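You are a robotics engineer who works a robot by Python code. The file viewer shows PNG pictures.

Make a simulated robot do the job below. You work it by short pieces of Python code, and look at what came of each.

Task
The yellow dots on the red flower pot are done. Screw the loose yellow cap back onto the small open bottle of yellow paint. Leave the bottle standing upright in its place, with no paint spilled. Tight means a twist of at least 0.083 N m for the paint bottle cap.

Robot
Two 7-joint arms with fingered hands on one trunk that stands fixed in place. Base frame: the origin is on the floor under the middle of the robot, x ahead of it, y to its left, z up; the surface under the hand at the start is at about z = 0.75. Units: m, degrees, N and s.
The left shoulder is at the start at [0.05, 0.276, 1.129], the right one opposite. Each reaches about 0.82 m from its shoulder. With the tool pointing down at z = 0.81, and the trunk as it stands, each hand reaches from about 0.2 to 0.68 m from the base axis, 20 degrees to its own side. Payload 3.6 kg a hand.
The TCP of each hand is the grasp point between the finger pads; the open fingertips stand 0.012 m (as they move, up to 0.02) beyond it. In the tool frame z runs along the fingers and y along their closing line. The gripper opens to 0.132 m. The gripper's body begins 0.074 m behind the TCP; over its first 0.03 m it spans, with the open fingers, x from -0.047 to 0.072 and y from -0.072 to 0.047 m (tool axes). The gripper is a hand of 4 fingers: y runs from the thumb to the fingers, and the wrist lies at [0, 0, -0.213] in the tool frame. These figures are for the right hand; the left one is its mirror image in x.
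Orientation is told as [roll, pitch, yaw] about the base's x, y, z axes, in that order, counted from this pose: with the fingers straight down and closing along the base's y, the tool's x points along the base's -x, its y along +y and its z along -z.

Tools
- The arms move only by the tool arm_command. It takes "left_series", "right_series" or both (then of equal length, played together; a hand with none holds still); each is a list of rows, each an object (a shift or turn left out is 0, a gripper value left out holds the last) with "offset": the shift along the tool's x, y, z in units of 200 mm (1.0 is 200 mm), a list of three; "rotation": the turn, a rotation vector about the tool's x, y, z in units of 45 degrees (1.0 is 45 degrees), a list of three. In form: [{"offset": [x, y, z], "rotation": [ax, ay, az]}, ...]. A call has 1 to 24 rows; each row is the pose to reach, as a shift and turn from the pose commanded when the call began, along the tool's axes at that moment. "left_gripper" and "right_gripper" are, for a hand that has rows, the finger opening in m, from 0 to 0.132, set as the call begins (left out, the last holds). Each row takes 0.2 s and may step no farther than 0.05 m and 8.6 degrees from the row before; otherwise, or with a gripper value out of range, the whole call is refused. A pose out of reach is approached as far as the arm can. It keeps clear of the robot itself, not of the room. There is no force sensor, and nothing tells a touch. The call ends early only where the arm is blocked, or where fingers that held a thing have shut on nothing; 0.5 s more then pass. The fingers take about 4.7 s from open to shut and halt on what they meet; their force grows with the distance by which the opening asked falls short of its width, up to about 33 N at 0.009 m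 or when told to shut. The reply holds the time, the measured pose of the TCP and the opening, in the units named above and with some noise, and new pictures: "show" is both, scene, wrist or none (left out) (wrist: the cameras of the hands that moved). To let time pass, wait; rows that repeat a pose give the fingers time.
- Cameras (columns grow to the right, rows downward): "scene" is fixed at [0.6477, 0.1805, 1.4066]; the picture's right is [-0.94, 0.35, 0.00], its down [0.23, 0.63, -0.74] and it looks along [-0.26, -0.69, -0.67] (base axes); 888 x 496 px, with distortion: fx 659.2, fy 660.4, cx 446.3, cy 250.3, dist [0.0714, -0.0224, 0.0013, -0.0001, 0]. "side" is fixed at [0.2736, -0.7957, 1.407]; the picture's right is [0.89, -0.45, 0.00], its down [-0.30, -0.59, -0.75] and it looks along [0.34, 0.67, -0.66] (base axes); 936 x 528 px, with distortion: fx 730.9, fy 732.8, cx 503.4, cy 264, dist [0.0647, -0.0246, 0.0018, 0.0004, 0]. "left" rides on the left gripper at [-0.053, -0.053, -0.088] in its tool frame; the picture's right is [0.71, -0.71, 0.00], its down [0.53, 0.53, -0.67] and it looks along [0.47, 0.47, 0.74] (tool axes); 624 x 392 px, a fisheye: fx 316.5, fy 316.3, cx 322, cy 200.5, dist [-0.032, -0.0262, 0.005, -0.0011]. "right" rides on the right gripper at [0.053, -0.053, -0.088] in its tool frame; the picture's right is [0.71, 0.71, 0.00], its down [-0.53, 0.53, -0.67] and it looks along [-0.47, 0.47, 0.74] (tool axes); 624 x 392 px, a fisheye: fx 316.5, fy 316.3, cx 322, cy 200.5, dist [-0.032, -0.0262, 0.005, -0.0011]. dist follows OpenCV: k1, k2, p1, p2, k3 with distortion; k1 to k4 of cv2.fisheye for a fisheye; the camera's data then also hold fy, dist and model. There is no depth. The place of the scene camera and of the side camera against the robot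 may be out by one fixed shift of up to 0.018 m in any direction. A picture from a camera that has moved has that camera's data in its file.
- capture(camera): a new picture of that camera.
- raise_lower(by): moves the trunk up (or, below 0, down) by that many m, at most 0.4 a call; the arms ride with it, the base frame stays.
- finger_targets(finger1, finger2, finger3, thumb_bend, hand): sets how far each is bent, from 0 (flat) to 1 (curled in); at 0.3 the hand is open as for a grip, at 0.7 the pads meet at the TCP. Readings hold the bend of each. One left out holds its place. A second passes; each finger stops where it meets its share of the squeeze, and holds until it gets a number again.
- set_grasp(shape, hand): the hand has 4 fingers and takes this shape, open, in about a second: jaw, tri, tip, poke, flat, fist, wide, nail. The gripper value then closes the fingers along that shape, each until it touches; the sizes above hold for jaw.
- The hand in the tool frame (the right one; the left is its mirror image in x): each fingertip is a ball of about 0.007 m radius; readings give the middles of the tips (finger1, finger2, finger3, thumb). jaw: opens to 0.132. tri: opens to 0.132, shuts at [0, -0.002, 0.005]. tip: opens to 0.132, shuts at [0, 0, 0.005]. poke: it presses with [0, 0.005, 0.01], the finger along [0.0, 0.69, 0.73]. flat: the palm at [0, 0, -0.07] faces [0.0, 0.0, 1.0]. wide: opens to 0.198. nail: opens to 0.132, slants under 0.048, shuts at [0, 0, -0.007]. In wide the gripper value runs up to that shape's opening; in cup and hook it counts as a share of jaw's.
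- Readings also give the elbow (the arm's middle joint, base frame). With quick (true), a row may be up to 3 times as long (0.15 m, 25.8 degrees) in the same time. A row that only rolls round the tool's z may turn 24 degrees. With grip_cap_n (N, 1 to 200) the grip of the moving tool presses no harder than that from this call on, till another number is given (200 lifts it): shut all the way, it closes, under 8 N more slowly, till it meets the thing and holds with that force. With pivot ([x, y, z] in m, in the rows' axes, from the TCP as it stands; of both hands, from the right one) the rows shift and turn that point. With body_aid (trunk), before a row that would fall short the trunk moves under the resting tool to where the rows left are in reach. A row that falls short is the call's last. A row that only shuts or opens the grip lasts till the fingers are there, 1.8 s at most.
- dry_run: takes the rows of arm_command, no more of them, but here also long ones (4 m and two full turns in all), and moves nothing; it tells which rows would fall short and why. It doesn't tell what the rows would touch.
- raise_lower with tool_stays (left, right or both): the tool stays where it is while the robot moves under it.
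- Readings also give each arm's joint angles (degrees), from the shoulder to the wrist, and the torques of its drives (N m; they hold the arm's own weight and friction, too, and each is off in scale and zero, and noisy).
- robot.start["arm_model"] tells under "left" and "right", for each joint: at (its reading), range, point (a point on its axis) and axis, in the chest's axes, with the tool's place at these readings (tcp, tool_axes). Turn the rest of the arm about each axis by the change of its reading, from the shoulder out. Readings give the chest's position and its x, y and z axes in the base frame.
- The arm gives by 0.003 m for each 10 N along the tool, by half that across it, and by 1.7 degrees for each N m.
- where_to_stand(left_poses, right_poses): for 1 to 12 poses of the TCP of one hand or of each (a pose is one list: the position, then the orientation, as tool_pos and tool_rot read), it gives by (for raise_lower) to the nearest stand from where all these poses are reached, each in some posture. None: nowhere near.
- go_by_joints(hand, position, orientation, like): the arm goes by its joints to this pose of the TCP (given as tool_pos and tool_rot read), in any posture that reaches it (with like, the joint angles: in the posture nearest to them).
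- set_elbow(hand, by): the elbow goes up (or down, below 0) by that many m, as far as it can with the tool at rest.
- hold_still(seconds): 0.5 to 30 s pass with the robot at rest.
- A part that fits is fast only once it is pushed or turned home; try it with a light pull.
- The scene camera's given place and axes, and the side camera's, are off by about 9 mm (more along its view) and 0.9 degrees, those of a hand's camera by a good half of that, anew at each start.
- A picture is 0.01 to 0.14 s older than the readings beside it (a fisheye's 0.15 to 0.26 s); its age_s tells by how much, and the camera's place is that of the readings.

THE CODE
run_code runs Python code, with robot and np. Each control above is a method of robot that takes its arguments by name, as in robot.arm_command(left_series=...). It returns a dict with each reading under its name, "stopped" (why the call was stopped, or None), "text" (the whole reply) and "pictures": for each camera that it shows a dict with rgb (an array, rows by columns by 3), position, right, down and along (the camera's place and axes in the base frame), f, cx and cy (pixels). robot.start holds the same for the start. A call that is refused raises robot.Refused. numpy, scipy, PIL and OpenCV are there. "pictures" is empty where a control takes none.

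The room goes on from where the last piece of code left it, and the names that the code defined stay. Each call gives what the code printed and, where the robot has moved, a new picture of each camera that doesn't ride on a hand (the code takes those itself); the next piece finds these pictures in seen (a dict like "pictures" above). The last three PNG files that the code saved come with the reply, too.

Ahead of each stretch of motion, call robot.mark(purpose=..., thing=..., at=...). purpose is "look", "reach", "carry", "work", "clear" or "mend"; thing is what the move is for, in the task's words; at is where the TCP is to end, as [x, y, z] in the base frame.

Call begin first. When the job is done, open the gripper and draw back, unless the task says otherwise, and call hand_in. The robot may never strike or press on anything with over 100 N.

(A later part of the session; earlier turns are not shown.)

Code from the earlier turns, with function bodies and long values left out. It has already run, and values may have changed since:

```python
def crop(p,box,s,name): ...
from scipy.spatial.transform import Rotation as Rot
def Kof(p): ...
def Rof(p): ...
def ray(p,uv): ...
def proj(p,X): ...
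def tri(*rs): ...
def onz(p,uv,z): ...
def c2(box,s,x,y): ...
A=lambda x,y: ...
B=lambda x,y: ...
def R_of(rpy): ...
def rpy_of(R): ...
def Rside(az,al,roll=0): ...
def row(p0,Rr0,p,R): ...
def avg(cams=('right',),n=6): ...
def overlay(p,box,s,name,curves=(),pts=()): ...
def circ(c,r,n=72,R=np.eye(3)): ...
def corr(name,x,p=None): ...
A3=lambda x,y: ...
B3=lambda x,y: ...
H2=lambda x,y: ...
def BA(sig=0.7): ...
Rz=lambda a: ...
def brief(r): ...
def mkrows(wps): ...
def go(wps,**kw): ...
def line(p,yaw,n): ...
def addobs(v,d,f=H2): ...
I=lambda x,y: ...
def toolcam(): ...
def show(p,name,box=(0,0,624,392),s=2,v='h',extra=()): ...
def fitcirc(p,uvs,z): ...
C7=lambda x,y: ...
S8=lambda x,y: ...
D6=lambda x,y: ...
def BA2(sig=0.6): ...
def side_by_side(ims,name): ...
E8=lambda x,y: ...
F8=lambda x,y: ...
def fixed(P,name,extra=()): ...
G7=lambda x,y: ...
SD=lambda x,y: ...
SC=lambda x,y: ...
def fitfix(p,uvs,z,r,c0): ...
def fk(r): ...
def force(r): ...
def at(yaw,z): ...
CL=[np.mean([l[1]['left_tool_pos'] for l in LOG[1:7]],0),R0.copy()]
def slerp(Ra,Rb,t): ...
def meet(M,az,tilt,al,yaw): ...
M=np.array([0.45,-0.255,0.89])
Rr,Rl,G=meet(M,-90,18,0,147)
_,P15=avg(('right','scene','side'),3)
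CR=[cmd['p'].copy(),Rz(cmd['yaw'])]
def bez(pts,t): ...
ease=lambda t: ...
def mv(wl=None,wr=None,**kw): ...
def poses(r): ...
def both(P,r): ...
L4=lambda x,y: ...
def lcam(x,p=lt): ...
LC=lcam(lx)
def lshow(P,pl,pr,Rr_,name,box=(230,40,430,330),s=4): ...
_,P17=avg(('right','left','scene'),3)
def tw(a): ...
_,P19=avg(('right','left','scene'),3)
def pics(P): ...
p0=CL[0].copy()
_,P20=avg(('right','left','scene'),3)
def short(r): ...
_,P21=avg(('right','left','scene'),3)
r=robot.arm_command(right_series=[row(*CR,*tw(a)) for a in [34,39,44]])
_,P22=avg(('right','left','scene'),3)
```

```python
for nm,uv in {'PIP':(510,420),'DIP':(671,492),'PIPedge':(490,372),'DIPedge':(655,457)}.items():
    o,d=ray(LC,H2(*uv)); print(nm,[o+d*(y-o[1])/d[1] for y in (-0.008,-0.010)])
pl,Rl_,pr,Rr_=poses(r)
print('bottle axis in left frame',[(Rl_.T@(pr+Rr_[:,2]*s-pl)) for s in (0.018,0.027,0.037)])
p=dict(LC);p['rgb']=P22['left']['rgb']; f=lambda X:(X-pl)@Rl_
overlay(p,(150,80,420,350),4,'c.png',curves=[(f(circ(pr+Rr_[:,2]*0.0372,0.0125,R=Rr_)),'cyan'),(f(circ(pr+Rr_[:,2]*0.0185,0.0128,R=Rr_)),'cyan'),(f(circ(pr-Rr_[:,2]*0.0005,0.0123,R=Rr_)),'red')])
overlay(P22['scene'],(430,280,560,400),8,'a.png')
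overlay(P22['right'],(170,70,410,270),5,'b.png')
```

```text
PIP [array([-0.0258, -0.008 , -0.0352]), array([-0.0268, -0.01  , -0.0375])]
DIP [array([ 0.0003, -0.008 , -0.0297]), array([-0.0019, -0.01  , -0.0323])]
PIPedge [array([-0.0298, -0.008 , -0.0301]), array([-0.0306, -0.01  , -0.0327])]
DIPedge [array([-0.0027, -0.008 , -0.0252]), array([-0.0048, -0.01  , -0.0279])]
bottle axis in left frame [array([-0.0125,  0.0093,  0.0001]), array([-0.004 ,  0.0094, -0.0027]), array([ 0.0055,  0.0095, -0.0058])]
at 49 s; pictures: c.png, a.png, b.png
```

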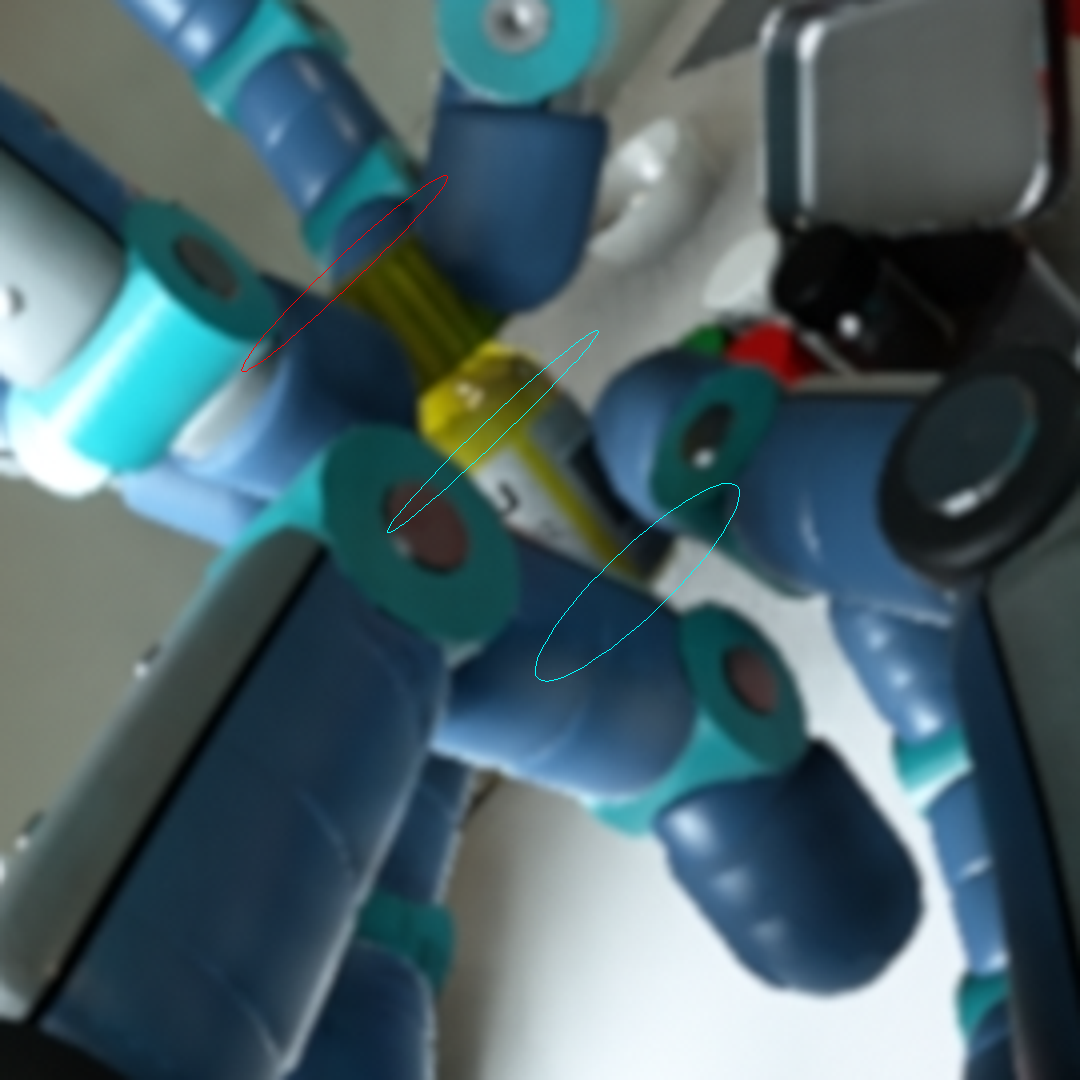

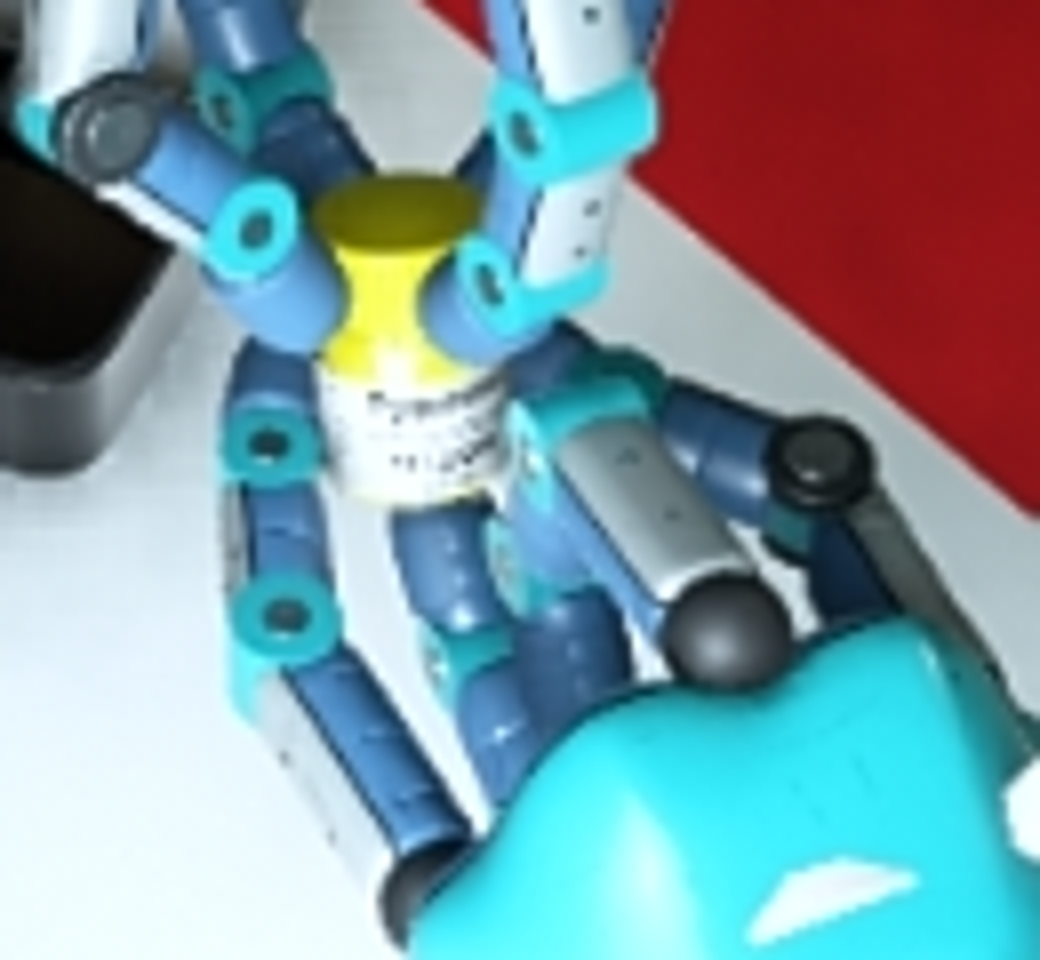

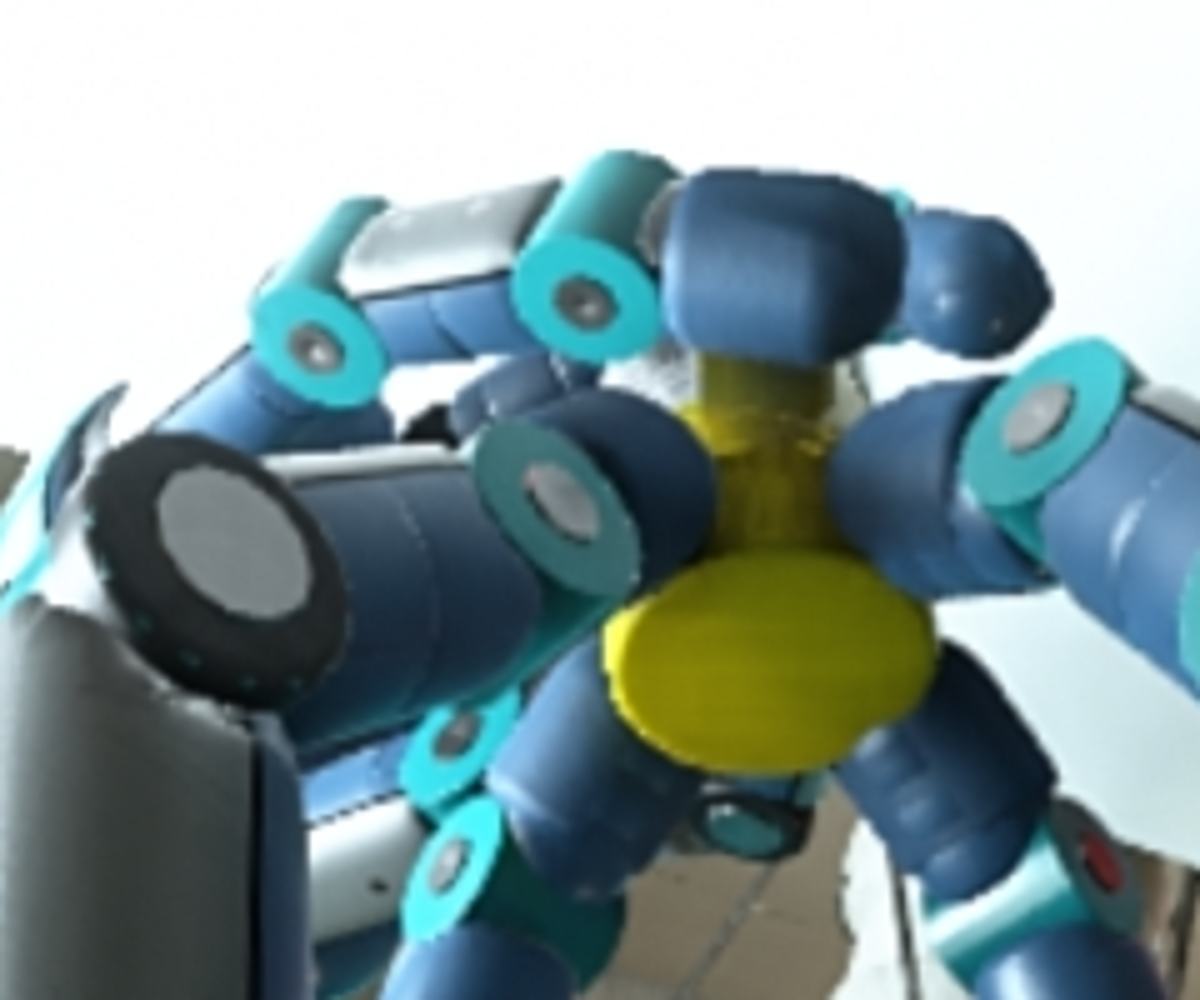

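```python
print(r['left_joint angles'],r['right_joint angles'])
def coax(M,az,tilt,yaw,roll=0):
    a=np.radians(az+180); d=np.array([np.cos(a),np.sin(a),0])
    Rr=Rot.from_rotvec(np.cross([0,0,-1.],d)*np.radians(tilt)).as_matrix()@Rz(yaw)
    Rl=Rside(az,-(90-tilt),roll)
    return Rr,Rl,np.array(M)+Rr[:,2]*0.0335
for M2,az,roll in [([0.45,-0.20,1.05],-90,0),([0.43,-0.16,1.05],-90,0),([0.42,-0.12,1.05],-90,0),([0.45,-0.20,1.05],-75,0),([0.45,-0.23,1.05],-80,0)]:
    Rr2,Rl2,G3=coax(M2,az,30,110,roll)
    back=CL[0]+[0.004,0.045,0]
    ll=[(back,Rl),(G3-Rl2[:,2]*0.05,Rl2),(G3,Rl2)]; rr=[(M,CR[1]),(M2,Rr2),(M2,Rr2)]
    print(M2,az,G3-Rl2[:,2]*0.213,robot.dry_run(left_series=[row(*CL,*q) for q in ll],right_series=[row(*CR,*q) for q in rr])['text'].split('\nleft fing')[0])
```

```text
[86.3, 14.6, -83.7, 78.2, -133.6, -15.2, -56.6] [71.7, 71.4, -40.1, 109.0, -73.5, 93.0, 42.7]
[0.45, -0.2, 1.05] -90 [ 0.45   -0.0767  0.8365] every row is in reach
[0.43, -0.16, 1.05] -90 [ 0.43   -0.0367  0.8365] every row is in reach
[0.42, -0.12, 1.05] -90 [0.42   0.0033 0.8365] every row is in reach
[0.45, -0.2, 1.05] -75 [ 0.4181 -0.0809  0.8365] every row is in reach
[0.45, -0.23, 1.05] -80 [ 0.4286 -0.1086  0.8365] every row is in reach
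at 49 s; pictures: scene, side
```

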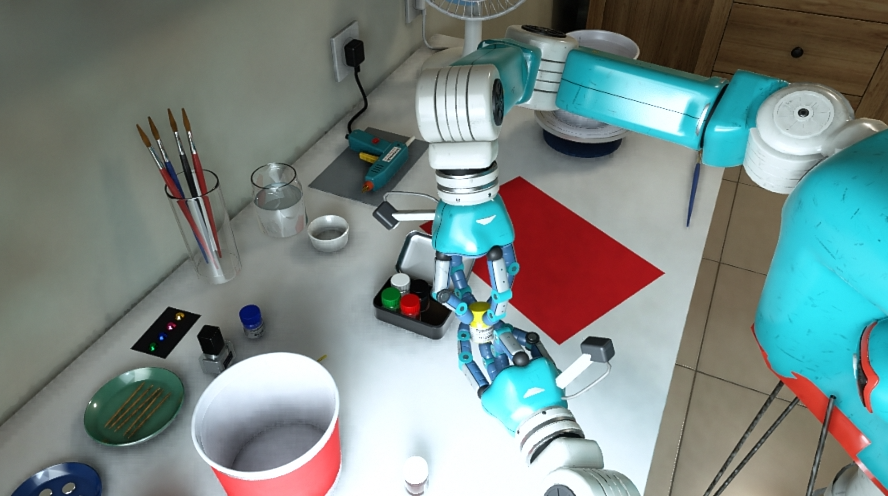

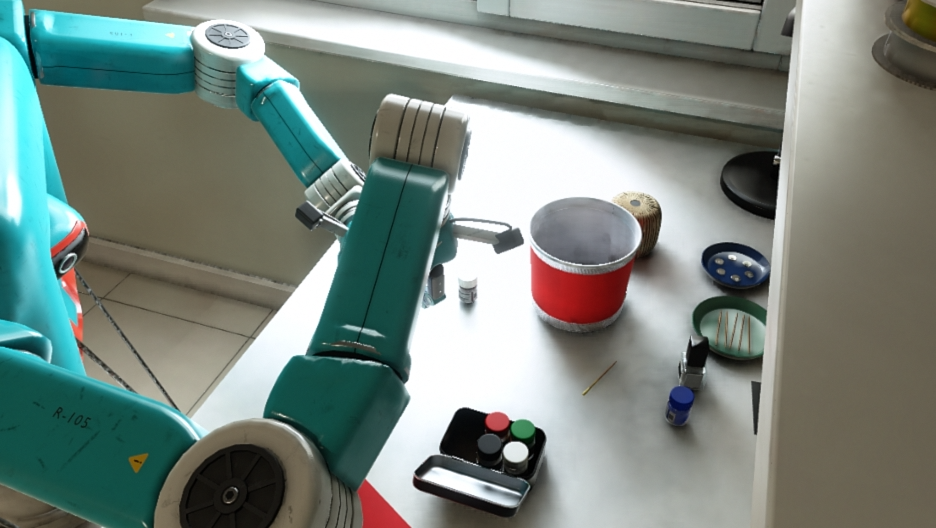

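```python
M2=np.array([0.44,-0.19,1.066]); Rr2,Rl2,G3=coax(M2,-85,28,148)
W0=CL[0]-Rl[:,2]*0.213; W1=G3-Rl2[:,2]*0.213; print(W0,W1)
Rr1=CR[1].copy(); d0=Rl.T@(M+Rr1[:,2]*0.0335-CL[0]); print(d0)
WL=[];WR=[]
ts=[0,0.0,0.03,0.10,0.20,0.32,0.45,0.58,0.70,0.81,0.90,0.97,1.0]
gs=[0.008,0.025,0.042,0.048,0.05,0.05,0.048,0.045,0.042,0.039,0.036,0.033,0.030]
for t,gp in zip(ts,gs):
    Ra=slerp(Rl,Rl2,t); pa=W0+(W1-W0)*t+Ra[:,2]*0.213; Rb=slerp(Rr1,Rr2,t)
    WL.append((pa,Ra)); WR.append((pa+Ra@(d0*(1-t)+[0,0,gp])-Rb[:,2]*0.0335,Rb))
print(np.array([q[0] for q in WR]))
print(max(np.linalg.norm(a[0]-b_[0]) for a,b_ in zip(WR,WR[1:])))
print(robot.dry_run(left_series=[row(*CL,*q) for q in WL+[WL[-1]]],right_series=[row(*CR,*q) for q in WR+[(M2,Rr2)]])['text'])
```

```text
[ 0.4445 -0.0299  0.8606] [ 0.4299 -0.0747  0.8484]
[0.0025 0.0055 0.0018]
[[ 0.45   -0.263   0.89  ]
 [ 0.45   -0.28    0.89  ]
 [ 0.45   -0.2984  0.898 ]
 [ 0.4499 -0.3065  0.9172]
 [ 0.4498 -0.3089  0.9445]
 [ 0.4494 -0.3053  0.976 ]
 [ 0.4486 -0.2949  1.0074]
 [ 0.4475 -0.2792  1.0352]
 [ 0.4462 -0.2613  1.0574]
 [ 0.4446 -0.2424  1.0744]
 [ 0.4432 -0.2253  1.0854]
 [ 0.4419 -0.211   1.0917]
 [ 0.4412 -0.204   1.0925]]
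0.03311289872380437
every row is in reach
left fingertips at the last pose, as now bent (base frame): [[0.438, -0.172, 0.997], [0.459, -0.178, 1.047], [0.442, -0.207, 1.027], [0.433, -0.177, 1.042]]
right fingertips at the last pose, as now bent (base frame): [[0.452, -0.194, 1.058], [0.432, -0.199, 1.057], [0.426, -0.18, 1.066], [0.448, -0.175, 1.068]]
at 49 s; pictures: scene, side
```

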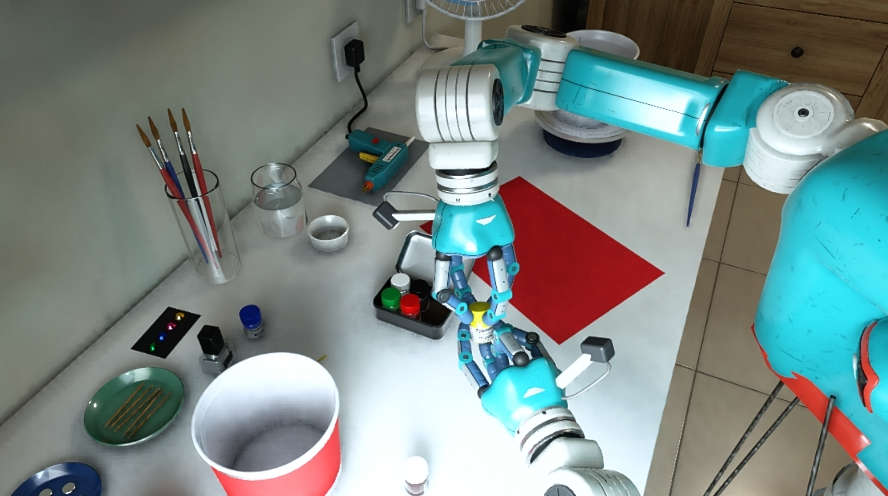

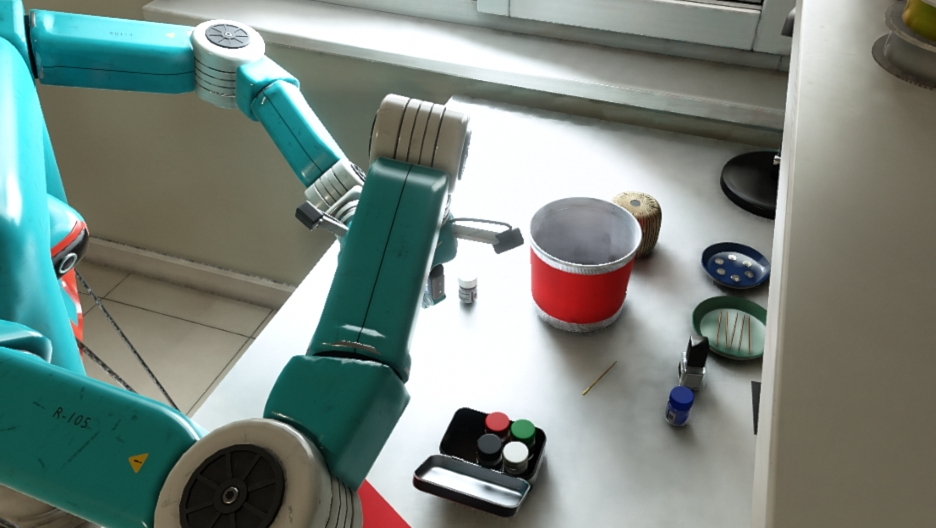

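```python
robot.mark(purpose='mend',thing='bottle of yellow paint',at=G3.tolist())
r=robot.finger_targets(finger2=0.52,thumb_bend=0.56,hand='left'); short(r)
assert r['left_bend'][3]<0.6 and r['left_bend'][1]<0.55
r=mv(WL[:5],WR[:5])
if r['stopped'] is None: r=mv(WL[5:],WR[5:],left_gripper=0.046)
_,P23=avg(('right','left','scene'),3)
overlay(P23['right'],(0,0,624,392),2,'b.png');overlay(P23['left'],(0,0,624,392),2,'c.png')
side_by_side([overlay(P['right'],(290,120,360,230),8,None) for P in (P15,P23)],'a.png')
```

```text
left_tool_pos [0.4435, -0.2419, 0.8631]
left_bend [1.0, 0.52, 0.54, 0.56]
left_fingertips [[0.0166, 0.0, -0.0377], [0.0, 0.0363, 0.0058], [0.0334, -0.0003, 0.0053], [0.0001, -0.0311, 0.0057]]
left_joint torques [14.43, 2.06, 5.57, 0.24, -0.03, -0.6, 0.05]
right_tool_pos [0.4517, -0.2534, 0.8899]
right_tool_rot [-4.1, -17.4, 103.5]
right_joint torques [9.25, 4.36, 5.06, -0.02, 0.06, -0.4, -0.04]
stopped None cmdL [ 0.4447 -0.2468  0.9039] [177.952  -77.5965  92.952 ] cmdR [ 0.4498 -0.3089  0.9445] [ -7.9137 -18.5148 113.1671]
t: 51.9
left_tool_pos: [0.4447, -0.2481, 0.9058]
left_tool_rot: [177.2, -77.5, 93.8]
left_opening: 0.0406
left_shape: fingers
left_bend: [1.0, 0.52, 0.54, 0.56]
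left_fingertips: [[0.0166, 0.0, -0.0377], [0.0002, 0.0357, 0.0049], [0.0334, -0.0003, 0.0053], [0.0002, -0.0306, 0.0062]]
left_joint angles: [80.0, 11.9, -75.2, 76.6, -134.2, -20.1, -63.5]
left_joint torques: [13.66, 1.25, 5.47, 0.96, -0.07, -0.68, 0.01]
left_elbow: [0.362, 0.2372, 0.8989]
right_tool_pos: [0.449, -0.3074, 0.9449]
right_tool_rot: [-7.7, -18.5, 113.0]
right_opening: 0.0219
right_shape: jaw
right_bend: [0.66, 0.66, 0.64, 0.63]
right_fingertips: [[0.0134, 0.0, 0.0039], [-0.0001, 0.0141, 0.004], [-0.0176, 0.0005, 0.0053], [0.0005, -0.0167, 0.0042]]
right_joint angles: [72.5, 77.8, -34.5, 102.2, -66.4, 99.8, 26.1]
right_joint torques: [8.4, 4.73, 4.54, -0.28, 0.04, -0.4, 0.01]
right_elbow: [0.2381, -0.5377, 1.026]
left joints allow a turn about the tool's z of: [130.0, -250.0]
right joints allow a turn about the tool's z of: [150.0, -200.0]
trunk travel left (down, up): [-0.262, 0.414]
chest position: [0.0283, -0.0005, 0.9843]
chest axes: [[0.9918, 0.0, -0.1275], [0.0, 1.0, 0.0001], [0.1275, -0.0001, 0.9918]]
stopped None cmdL [ 0.4386 -0.1743  1.0364] [180. -28.  95.] cmdR [ 0.4412 -0.204   1.0925] [-23.0081 -16.4116 151.3622]
t: 54.0
left_tool_pos: [0.4383, -0.1746, 1.0383]
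left_tool_rot: [-179.9, -28.2, 94.9]
left_opening: 0.0451
left_shape: jaw
left_bend: [0.56, 0.56, 0.56, 0.57]
left_fingertips: [[-0.0306, 0.0, 0.0052], [-0.0003, 0.0287, 0.0053], [0.0297, 0.0002, 0.005], [0.0002, -0.0306, 0.0062]]
left_joint angles: [66.9, -1.3, -56.0, 69.7, -138.0, -54.4, -74.4]
left_joint torques: [12.54, -0.83, 3.68, 2.65, 0.0, -0.28, 0.02]
left_elbow: [0.3184, 0.1912, 0.8309]
right_tool_pos: [0.4416, -0.2025, 1.0921]
right_tool_rot: [-22.7, -16.5, 151.2]
right_opening: 0.0219
right_shape: jaw
right_bend: [0.66, 0.66, 0.64, 0.63]
right_fingertips: [[0.0134, 0.0, 0.0039], [-0.0001, 0.0141, 0.004], [-0.0176, 0.0005, 0.0053], [0.0005, -0.0167, 0.0042]]
right_joint angles: [100.3, 65.3, -41.5, 88.1, -55.0, 105.2, 5.4]
right_joint torques: [10.08, 1.72, 4.12, -0.73, 0.12, -0.56, 0.02]
right_elbow: [0.2978, -0.4651, 1.0994]
left joints allow a turn about the tool's z of: [80.0, -260.0]
right joints allow a turn about the tool's z of: [180.0, -180.0]
trunk travel left (down, up): [-0.262, 0.414]
chest position: [0.0282, -0.0005, 0.9843]
chest axes: [[0.9919, 0.0, -0.1274], [0.0, 1.0, 0.0001], [0.1274, -0.0001, 0.9919]]
at 54 s; pictures: scene, side, b.png, c.png, a.png
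```

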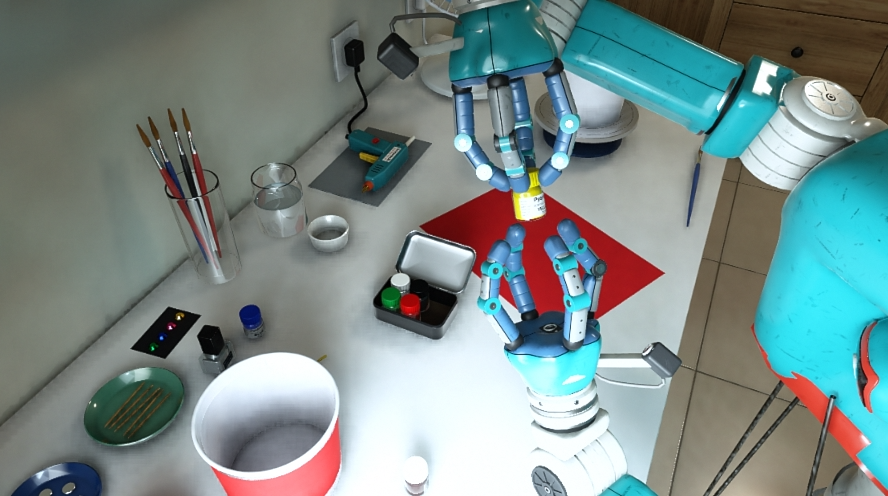

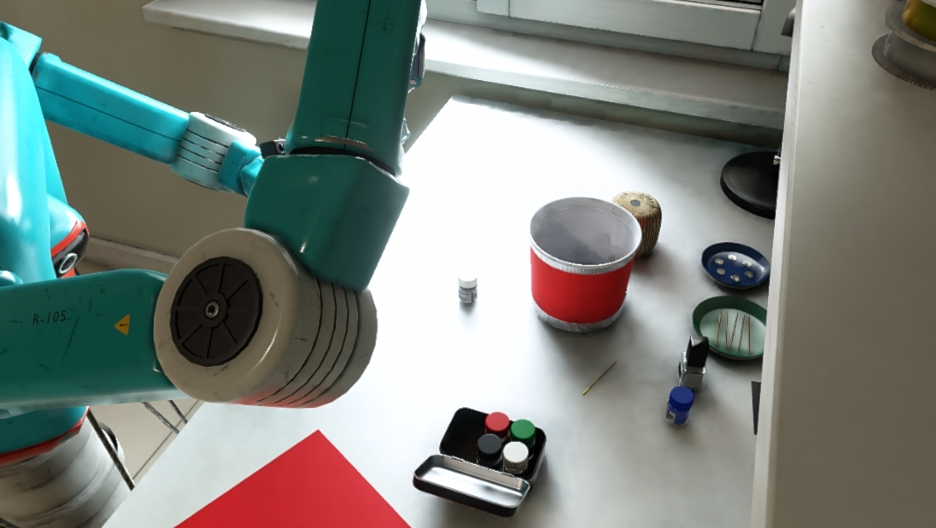

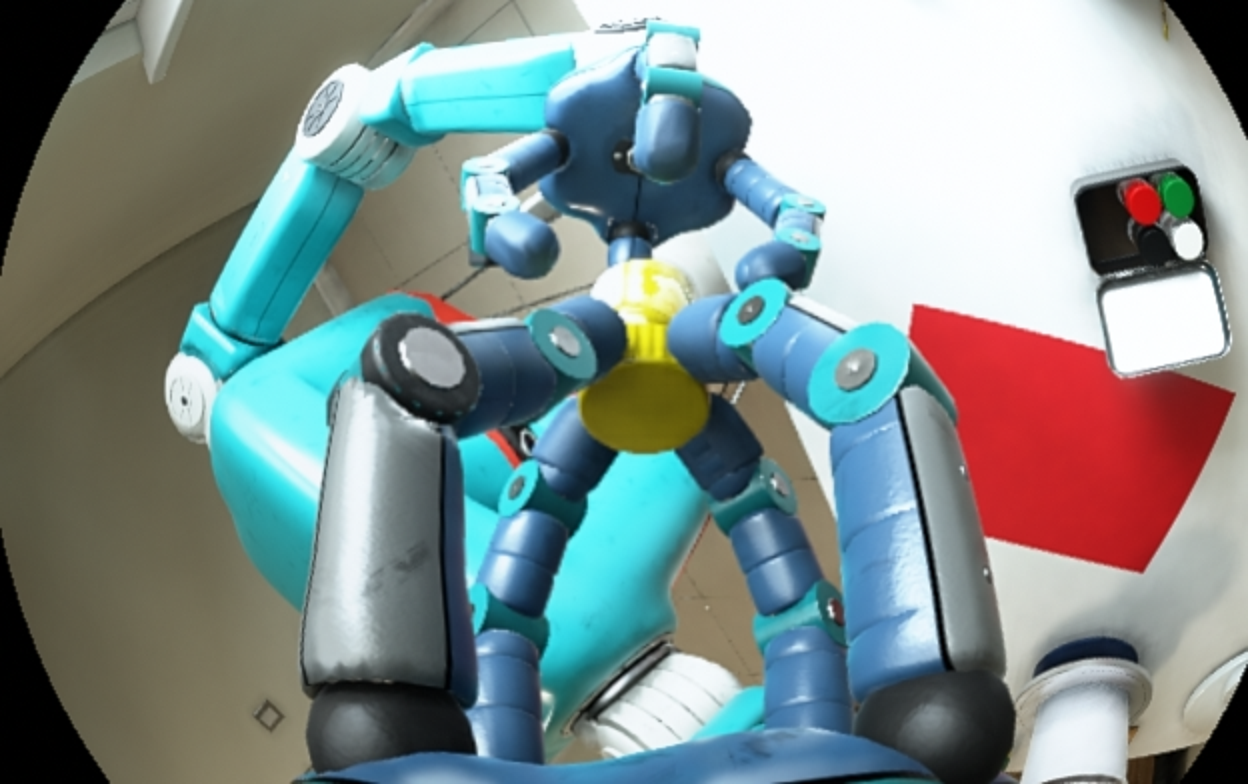

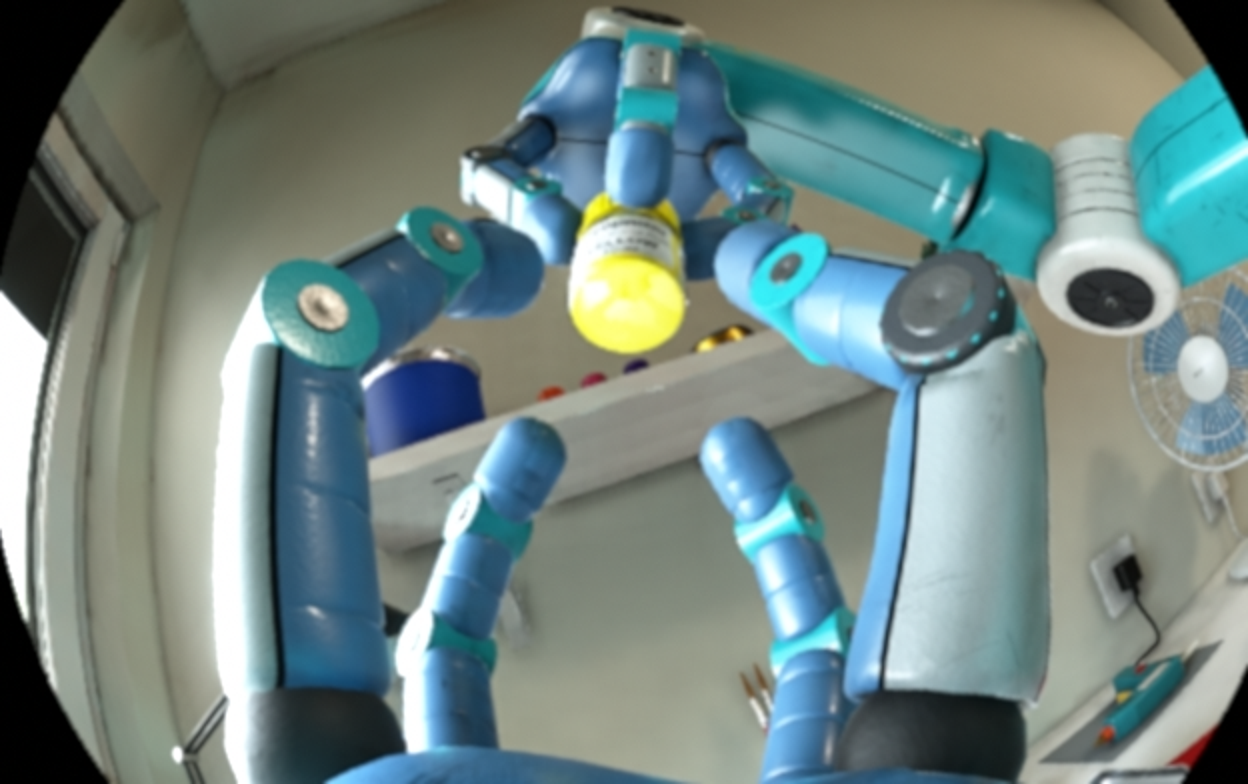

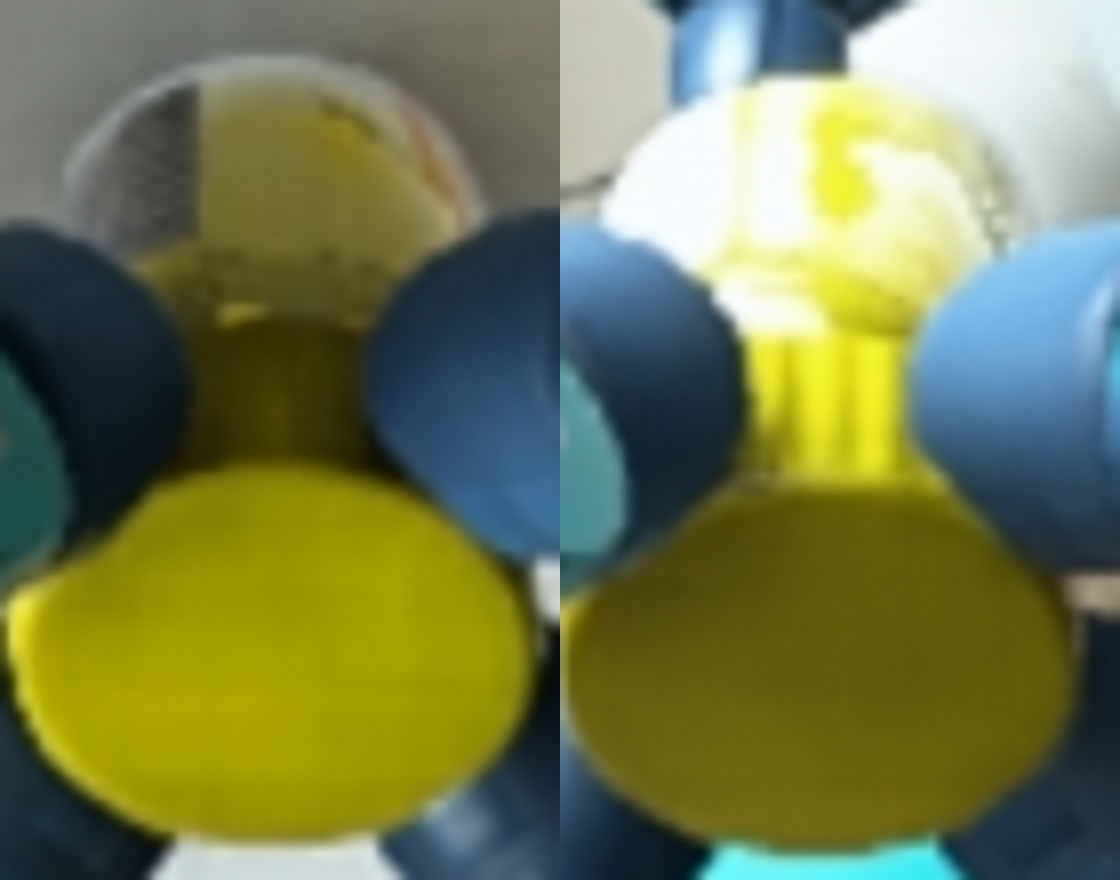

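```python
pl,Rl_,pr,Rr_=poses(r)
print('by readings',Rl_.T@(pr+Rr_@[-0.0015,-0.001,0.0365]-pl))
bp=[H2(*q) for q in [(569,303),(627,353),(686,305),(628,257),(586,338),(669,339)]]
for z in [0.024,0.026,0.028]: print(z,fitcirc(LC,bp,z))
tc=toolcam()
E=lambda x,y:c2((290,120),8,x-560,y)
cp=[E(*q) for q in [(815,480),(557,665),(1077,665),(815,856),(640,805),(990,805)]]
for z in [-0.002,-0.001,0]: print(z,fitcirc(tc,cp,z))
print(fitcirc(tc,[E(*q) for q in [(812,73),(690,105),(935,108),(612,200),(1010,200)]],0.035))
```

```text
by readings [-0.0021  0.0001  0.0242]
0.024 (array([-0.0012,  0.0006,  0.0119]), np.float64(0.0001464971863747496))
0.026 (array([-0.0003,  0.0015,  0.0121]), np.float64(0.0001491674053630803))
0.028 (array([0.0005, 0.0025, 0.0123]), np.float64(0.00015183763520207338))
-0.002 (array([ 0.    , -0.0011,  0.0119]), np.float64(0.0001844763174928734))
-0.001 (array([-0.0006, -0.0004,  0.012 ]), np.float64(0.00018660324959402647))
0 (array([-0.0013,  0.0002,  0.0122]), np.float64(0.00018873017516761632))
(array([-0.0003, -0.0009,  0.012 ]), np.float64(3.6893349244017035e-05))
at 54 s; pictures: none, as the robot has not moved
```

```python
p0=CR[0].copy(); M3=p0+Rl2@[0.0014,-0.0007,-0.0283]
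robot.mark(purpose='reach',thing='bottle of yellow paint',at=G3.tolist())
r=mv([tuple(CL)]*4,[(p0+(M3-p0)*t,Rr2) for t in [0.3,0.65,0.9,1]],left_gripper=0.038)
r=robot.arm_command(left_series=[row(*CL,*CL)],left_gripper=0.0,grip_cap_n=25); short(r); print(r['left_opening'])
_,P24=avg(('right','left','scene'),3)
def pics2(P):
    overlay(P['scene'],(460,150,620,310),6,'a.png');overlay(P['right'],(265,100,395,240),7,'b.png');overlay(P['left'],(240,90,390,240),6,'c.png')
pics2(P24)
```

```text
stopped None cmdL [ 0.4386 -0.1743  1.0364] [180. -28.  95.] cmdR [ 0.4395 -0.1921  1.0668] [-23.0081 -16.4116 151.3622]
t: 55.3
left_tool_pos: [0.4384, -0.1747, 1.038]
left_tool_rot: [-179.9, -28.2, 94.9]
left_opening: 0.0371
left_shape: jaw
left_bend: [0.59, 0.59, 0.59, 0.59]
left_fingertips: [[-0.0259, -0.0003, 0.0043], [-0.0004, 0.0254, 0.0048], [0.0257, -0.0003, 0.005], [0.0001, -0.0259, 0.0057]]
left_joint angles: [66.9, -1.3, -56.0, 69.7, -138.0, -54.4, -74.4]
left_joint torques: [12.97, -1.27, 3.68, 2.75, -0.05, -0.32, 0.03]
left_elbow: [0.3184, 0.1912, 0.8309]
right_tool_pos: [0.4399, -0.192, 1.0666]
right_tool_rot: [-22.9, -16.4, 151.5]
right_opening: 0.0219
right_shape: jaw
right_bend: [0.66, 0.66, 0.64, 0.63]
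right_fingertips: [[0.0134, 0.0, 0.0039], [-0.0001, 0.0141, 0.004], [-0.0176, 0.0005, 0.0053], [0.0005, -0.0167, 0.0042]]
right_joint angles: [97.1, 65.5, -41.6, 92.7, -55.9, 101.7, 6.0]
right_joint torques: [9.66, 2.02, 4.21, -1.15, 0.06, -0.49, -0.05]
right_elbow: [0.2991, -0.4708, 1.0872]
left joints allow a turn about the tool's z of: [80.0, -260.0]
right joints allow a turn about the tool's z of: [180.0, -180.0]
trunk travel left (down, up): [-0.262, 0.414]
chest position: [0.0283, -0.0005, 0.9843]
chest axes: [[0.9918, 0.0, -0.1274], [0.0, 1.0, 0.0001], [0.1274, -0.0001, 0.9918]]
left_tool_pos [0.4379, -0.1751, 1.0383]
left_bend [0.65, 0.65, 0.65, 0.64]
left_fingertips [[-0.0156, -0.0006, 0.0041], [0.0005, 0.0164, 0.0036], [0.0157, 0.0003, 0.0052], [0.0002, -0.0145, 0.0042]]
left_joint torques [12.79, 0.52, 4.36, 1.94, 0.27, -0.36, 0.01]
right_tool_pos [0.4403, -0.1918, 1.0663]
right_tool_rot [-22.9, -16.4, 151.6]
right_joint torques [9.68, 2.38, 4.53, -0.75, 0.36, -0.23, 0.01]
0.0194
at 57 s; pictures: scene, side, a.png, b.png, c.png
```

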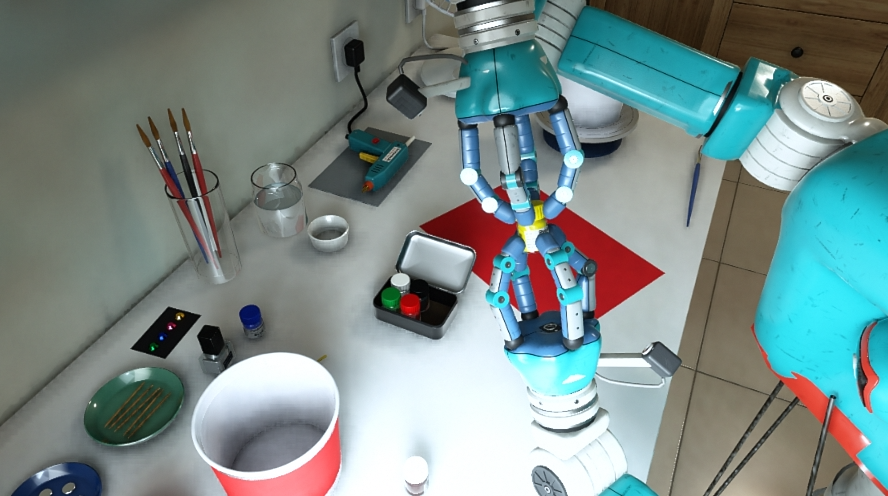

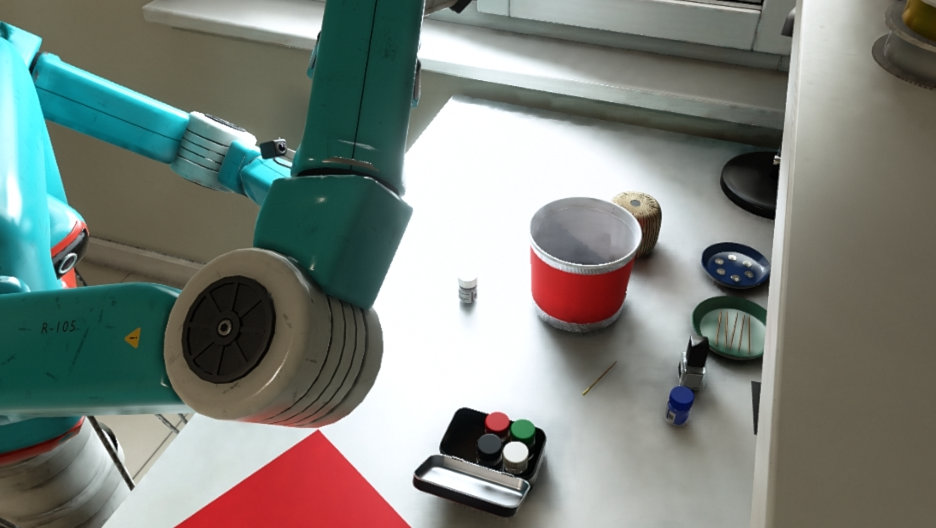

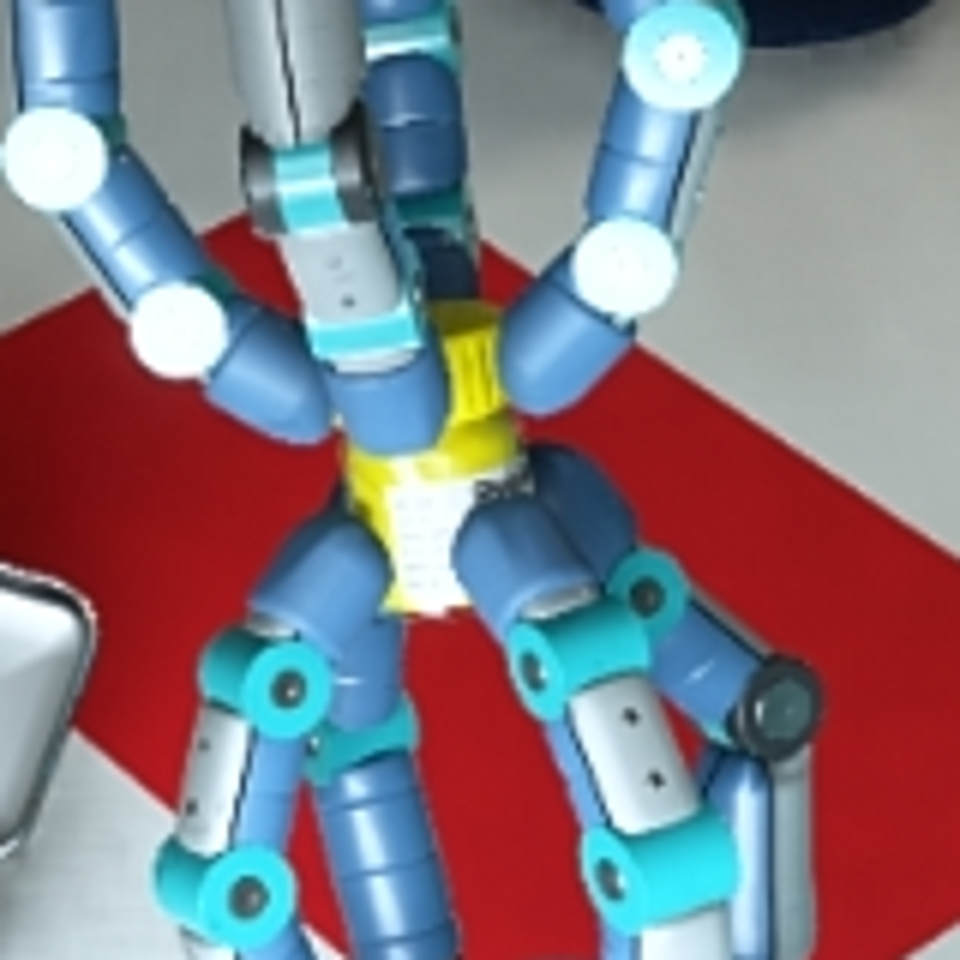

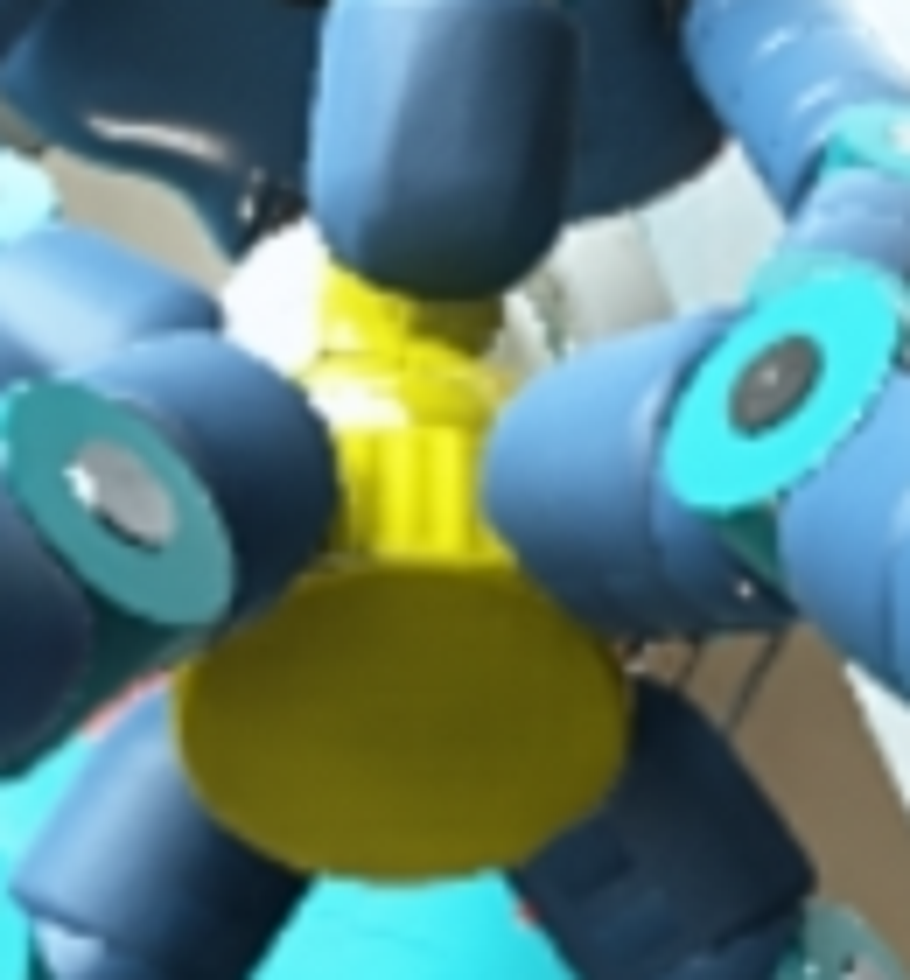

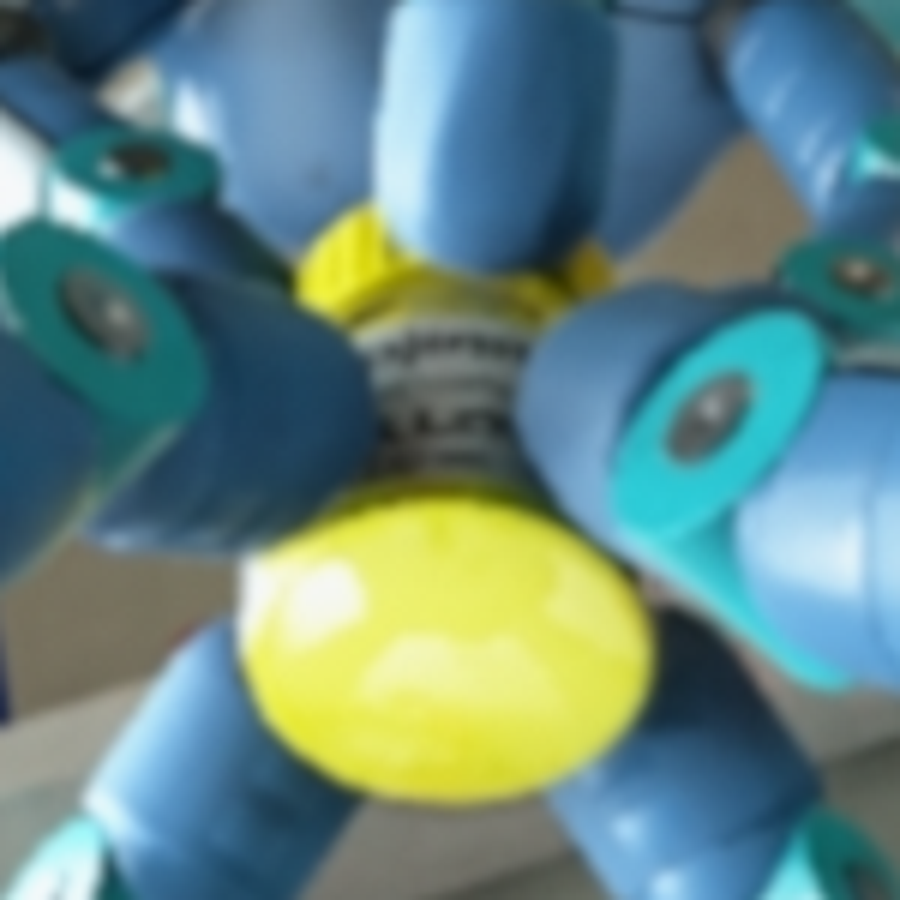

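```python
robot.mark(purpose='work',thing='yellow cap',at=M3.tolist())
def tw(a): return (M3,Rr2@Rot.from_euler('z',a,degrees=True).as_matrix())
def twist(As):
    r=robot.arm_command(right_series=[row(*CR,*tw(a)) for a in As]); CR[:]=tw(As[-1]); print(r['stopped']); short(r); return r
r=twist([4,8,12,15])
_,P25=avg(('right','left','scene'),3); pics2(P25)
```

```text
None
left_tool_pos [0.4366, -0.1763, 1.0373]
left_bend [0.65, 0.65, 0.65, 0.64]
left_fingertips [[-0.0156, -0.0006, 0.0041], [0.0005, 0.0164, 0.0036], [0.0157, 0.0003, 0.0052], [0.0002, -0.0145, 0.0042]]
left_joint torques [12.92, -0.17, 4.77, 1.73, 0.4, -0.21, -0.11]
right_tool_pos [0.4392, -0.192, 1.0659]
right_tool_rot [-18.0, -21.8, 136.4]
right_joint torques [10.13, 1.71, 4.29, -0.75, 0.59, -0.12, 0.06]
at 58 s; pictures: scene, side, a.png, b.png, c.png
```

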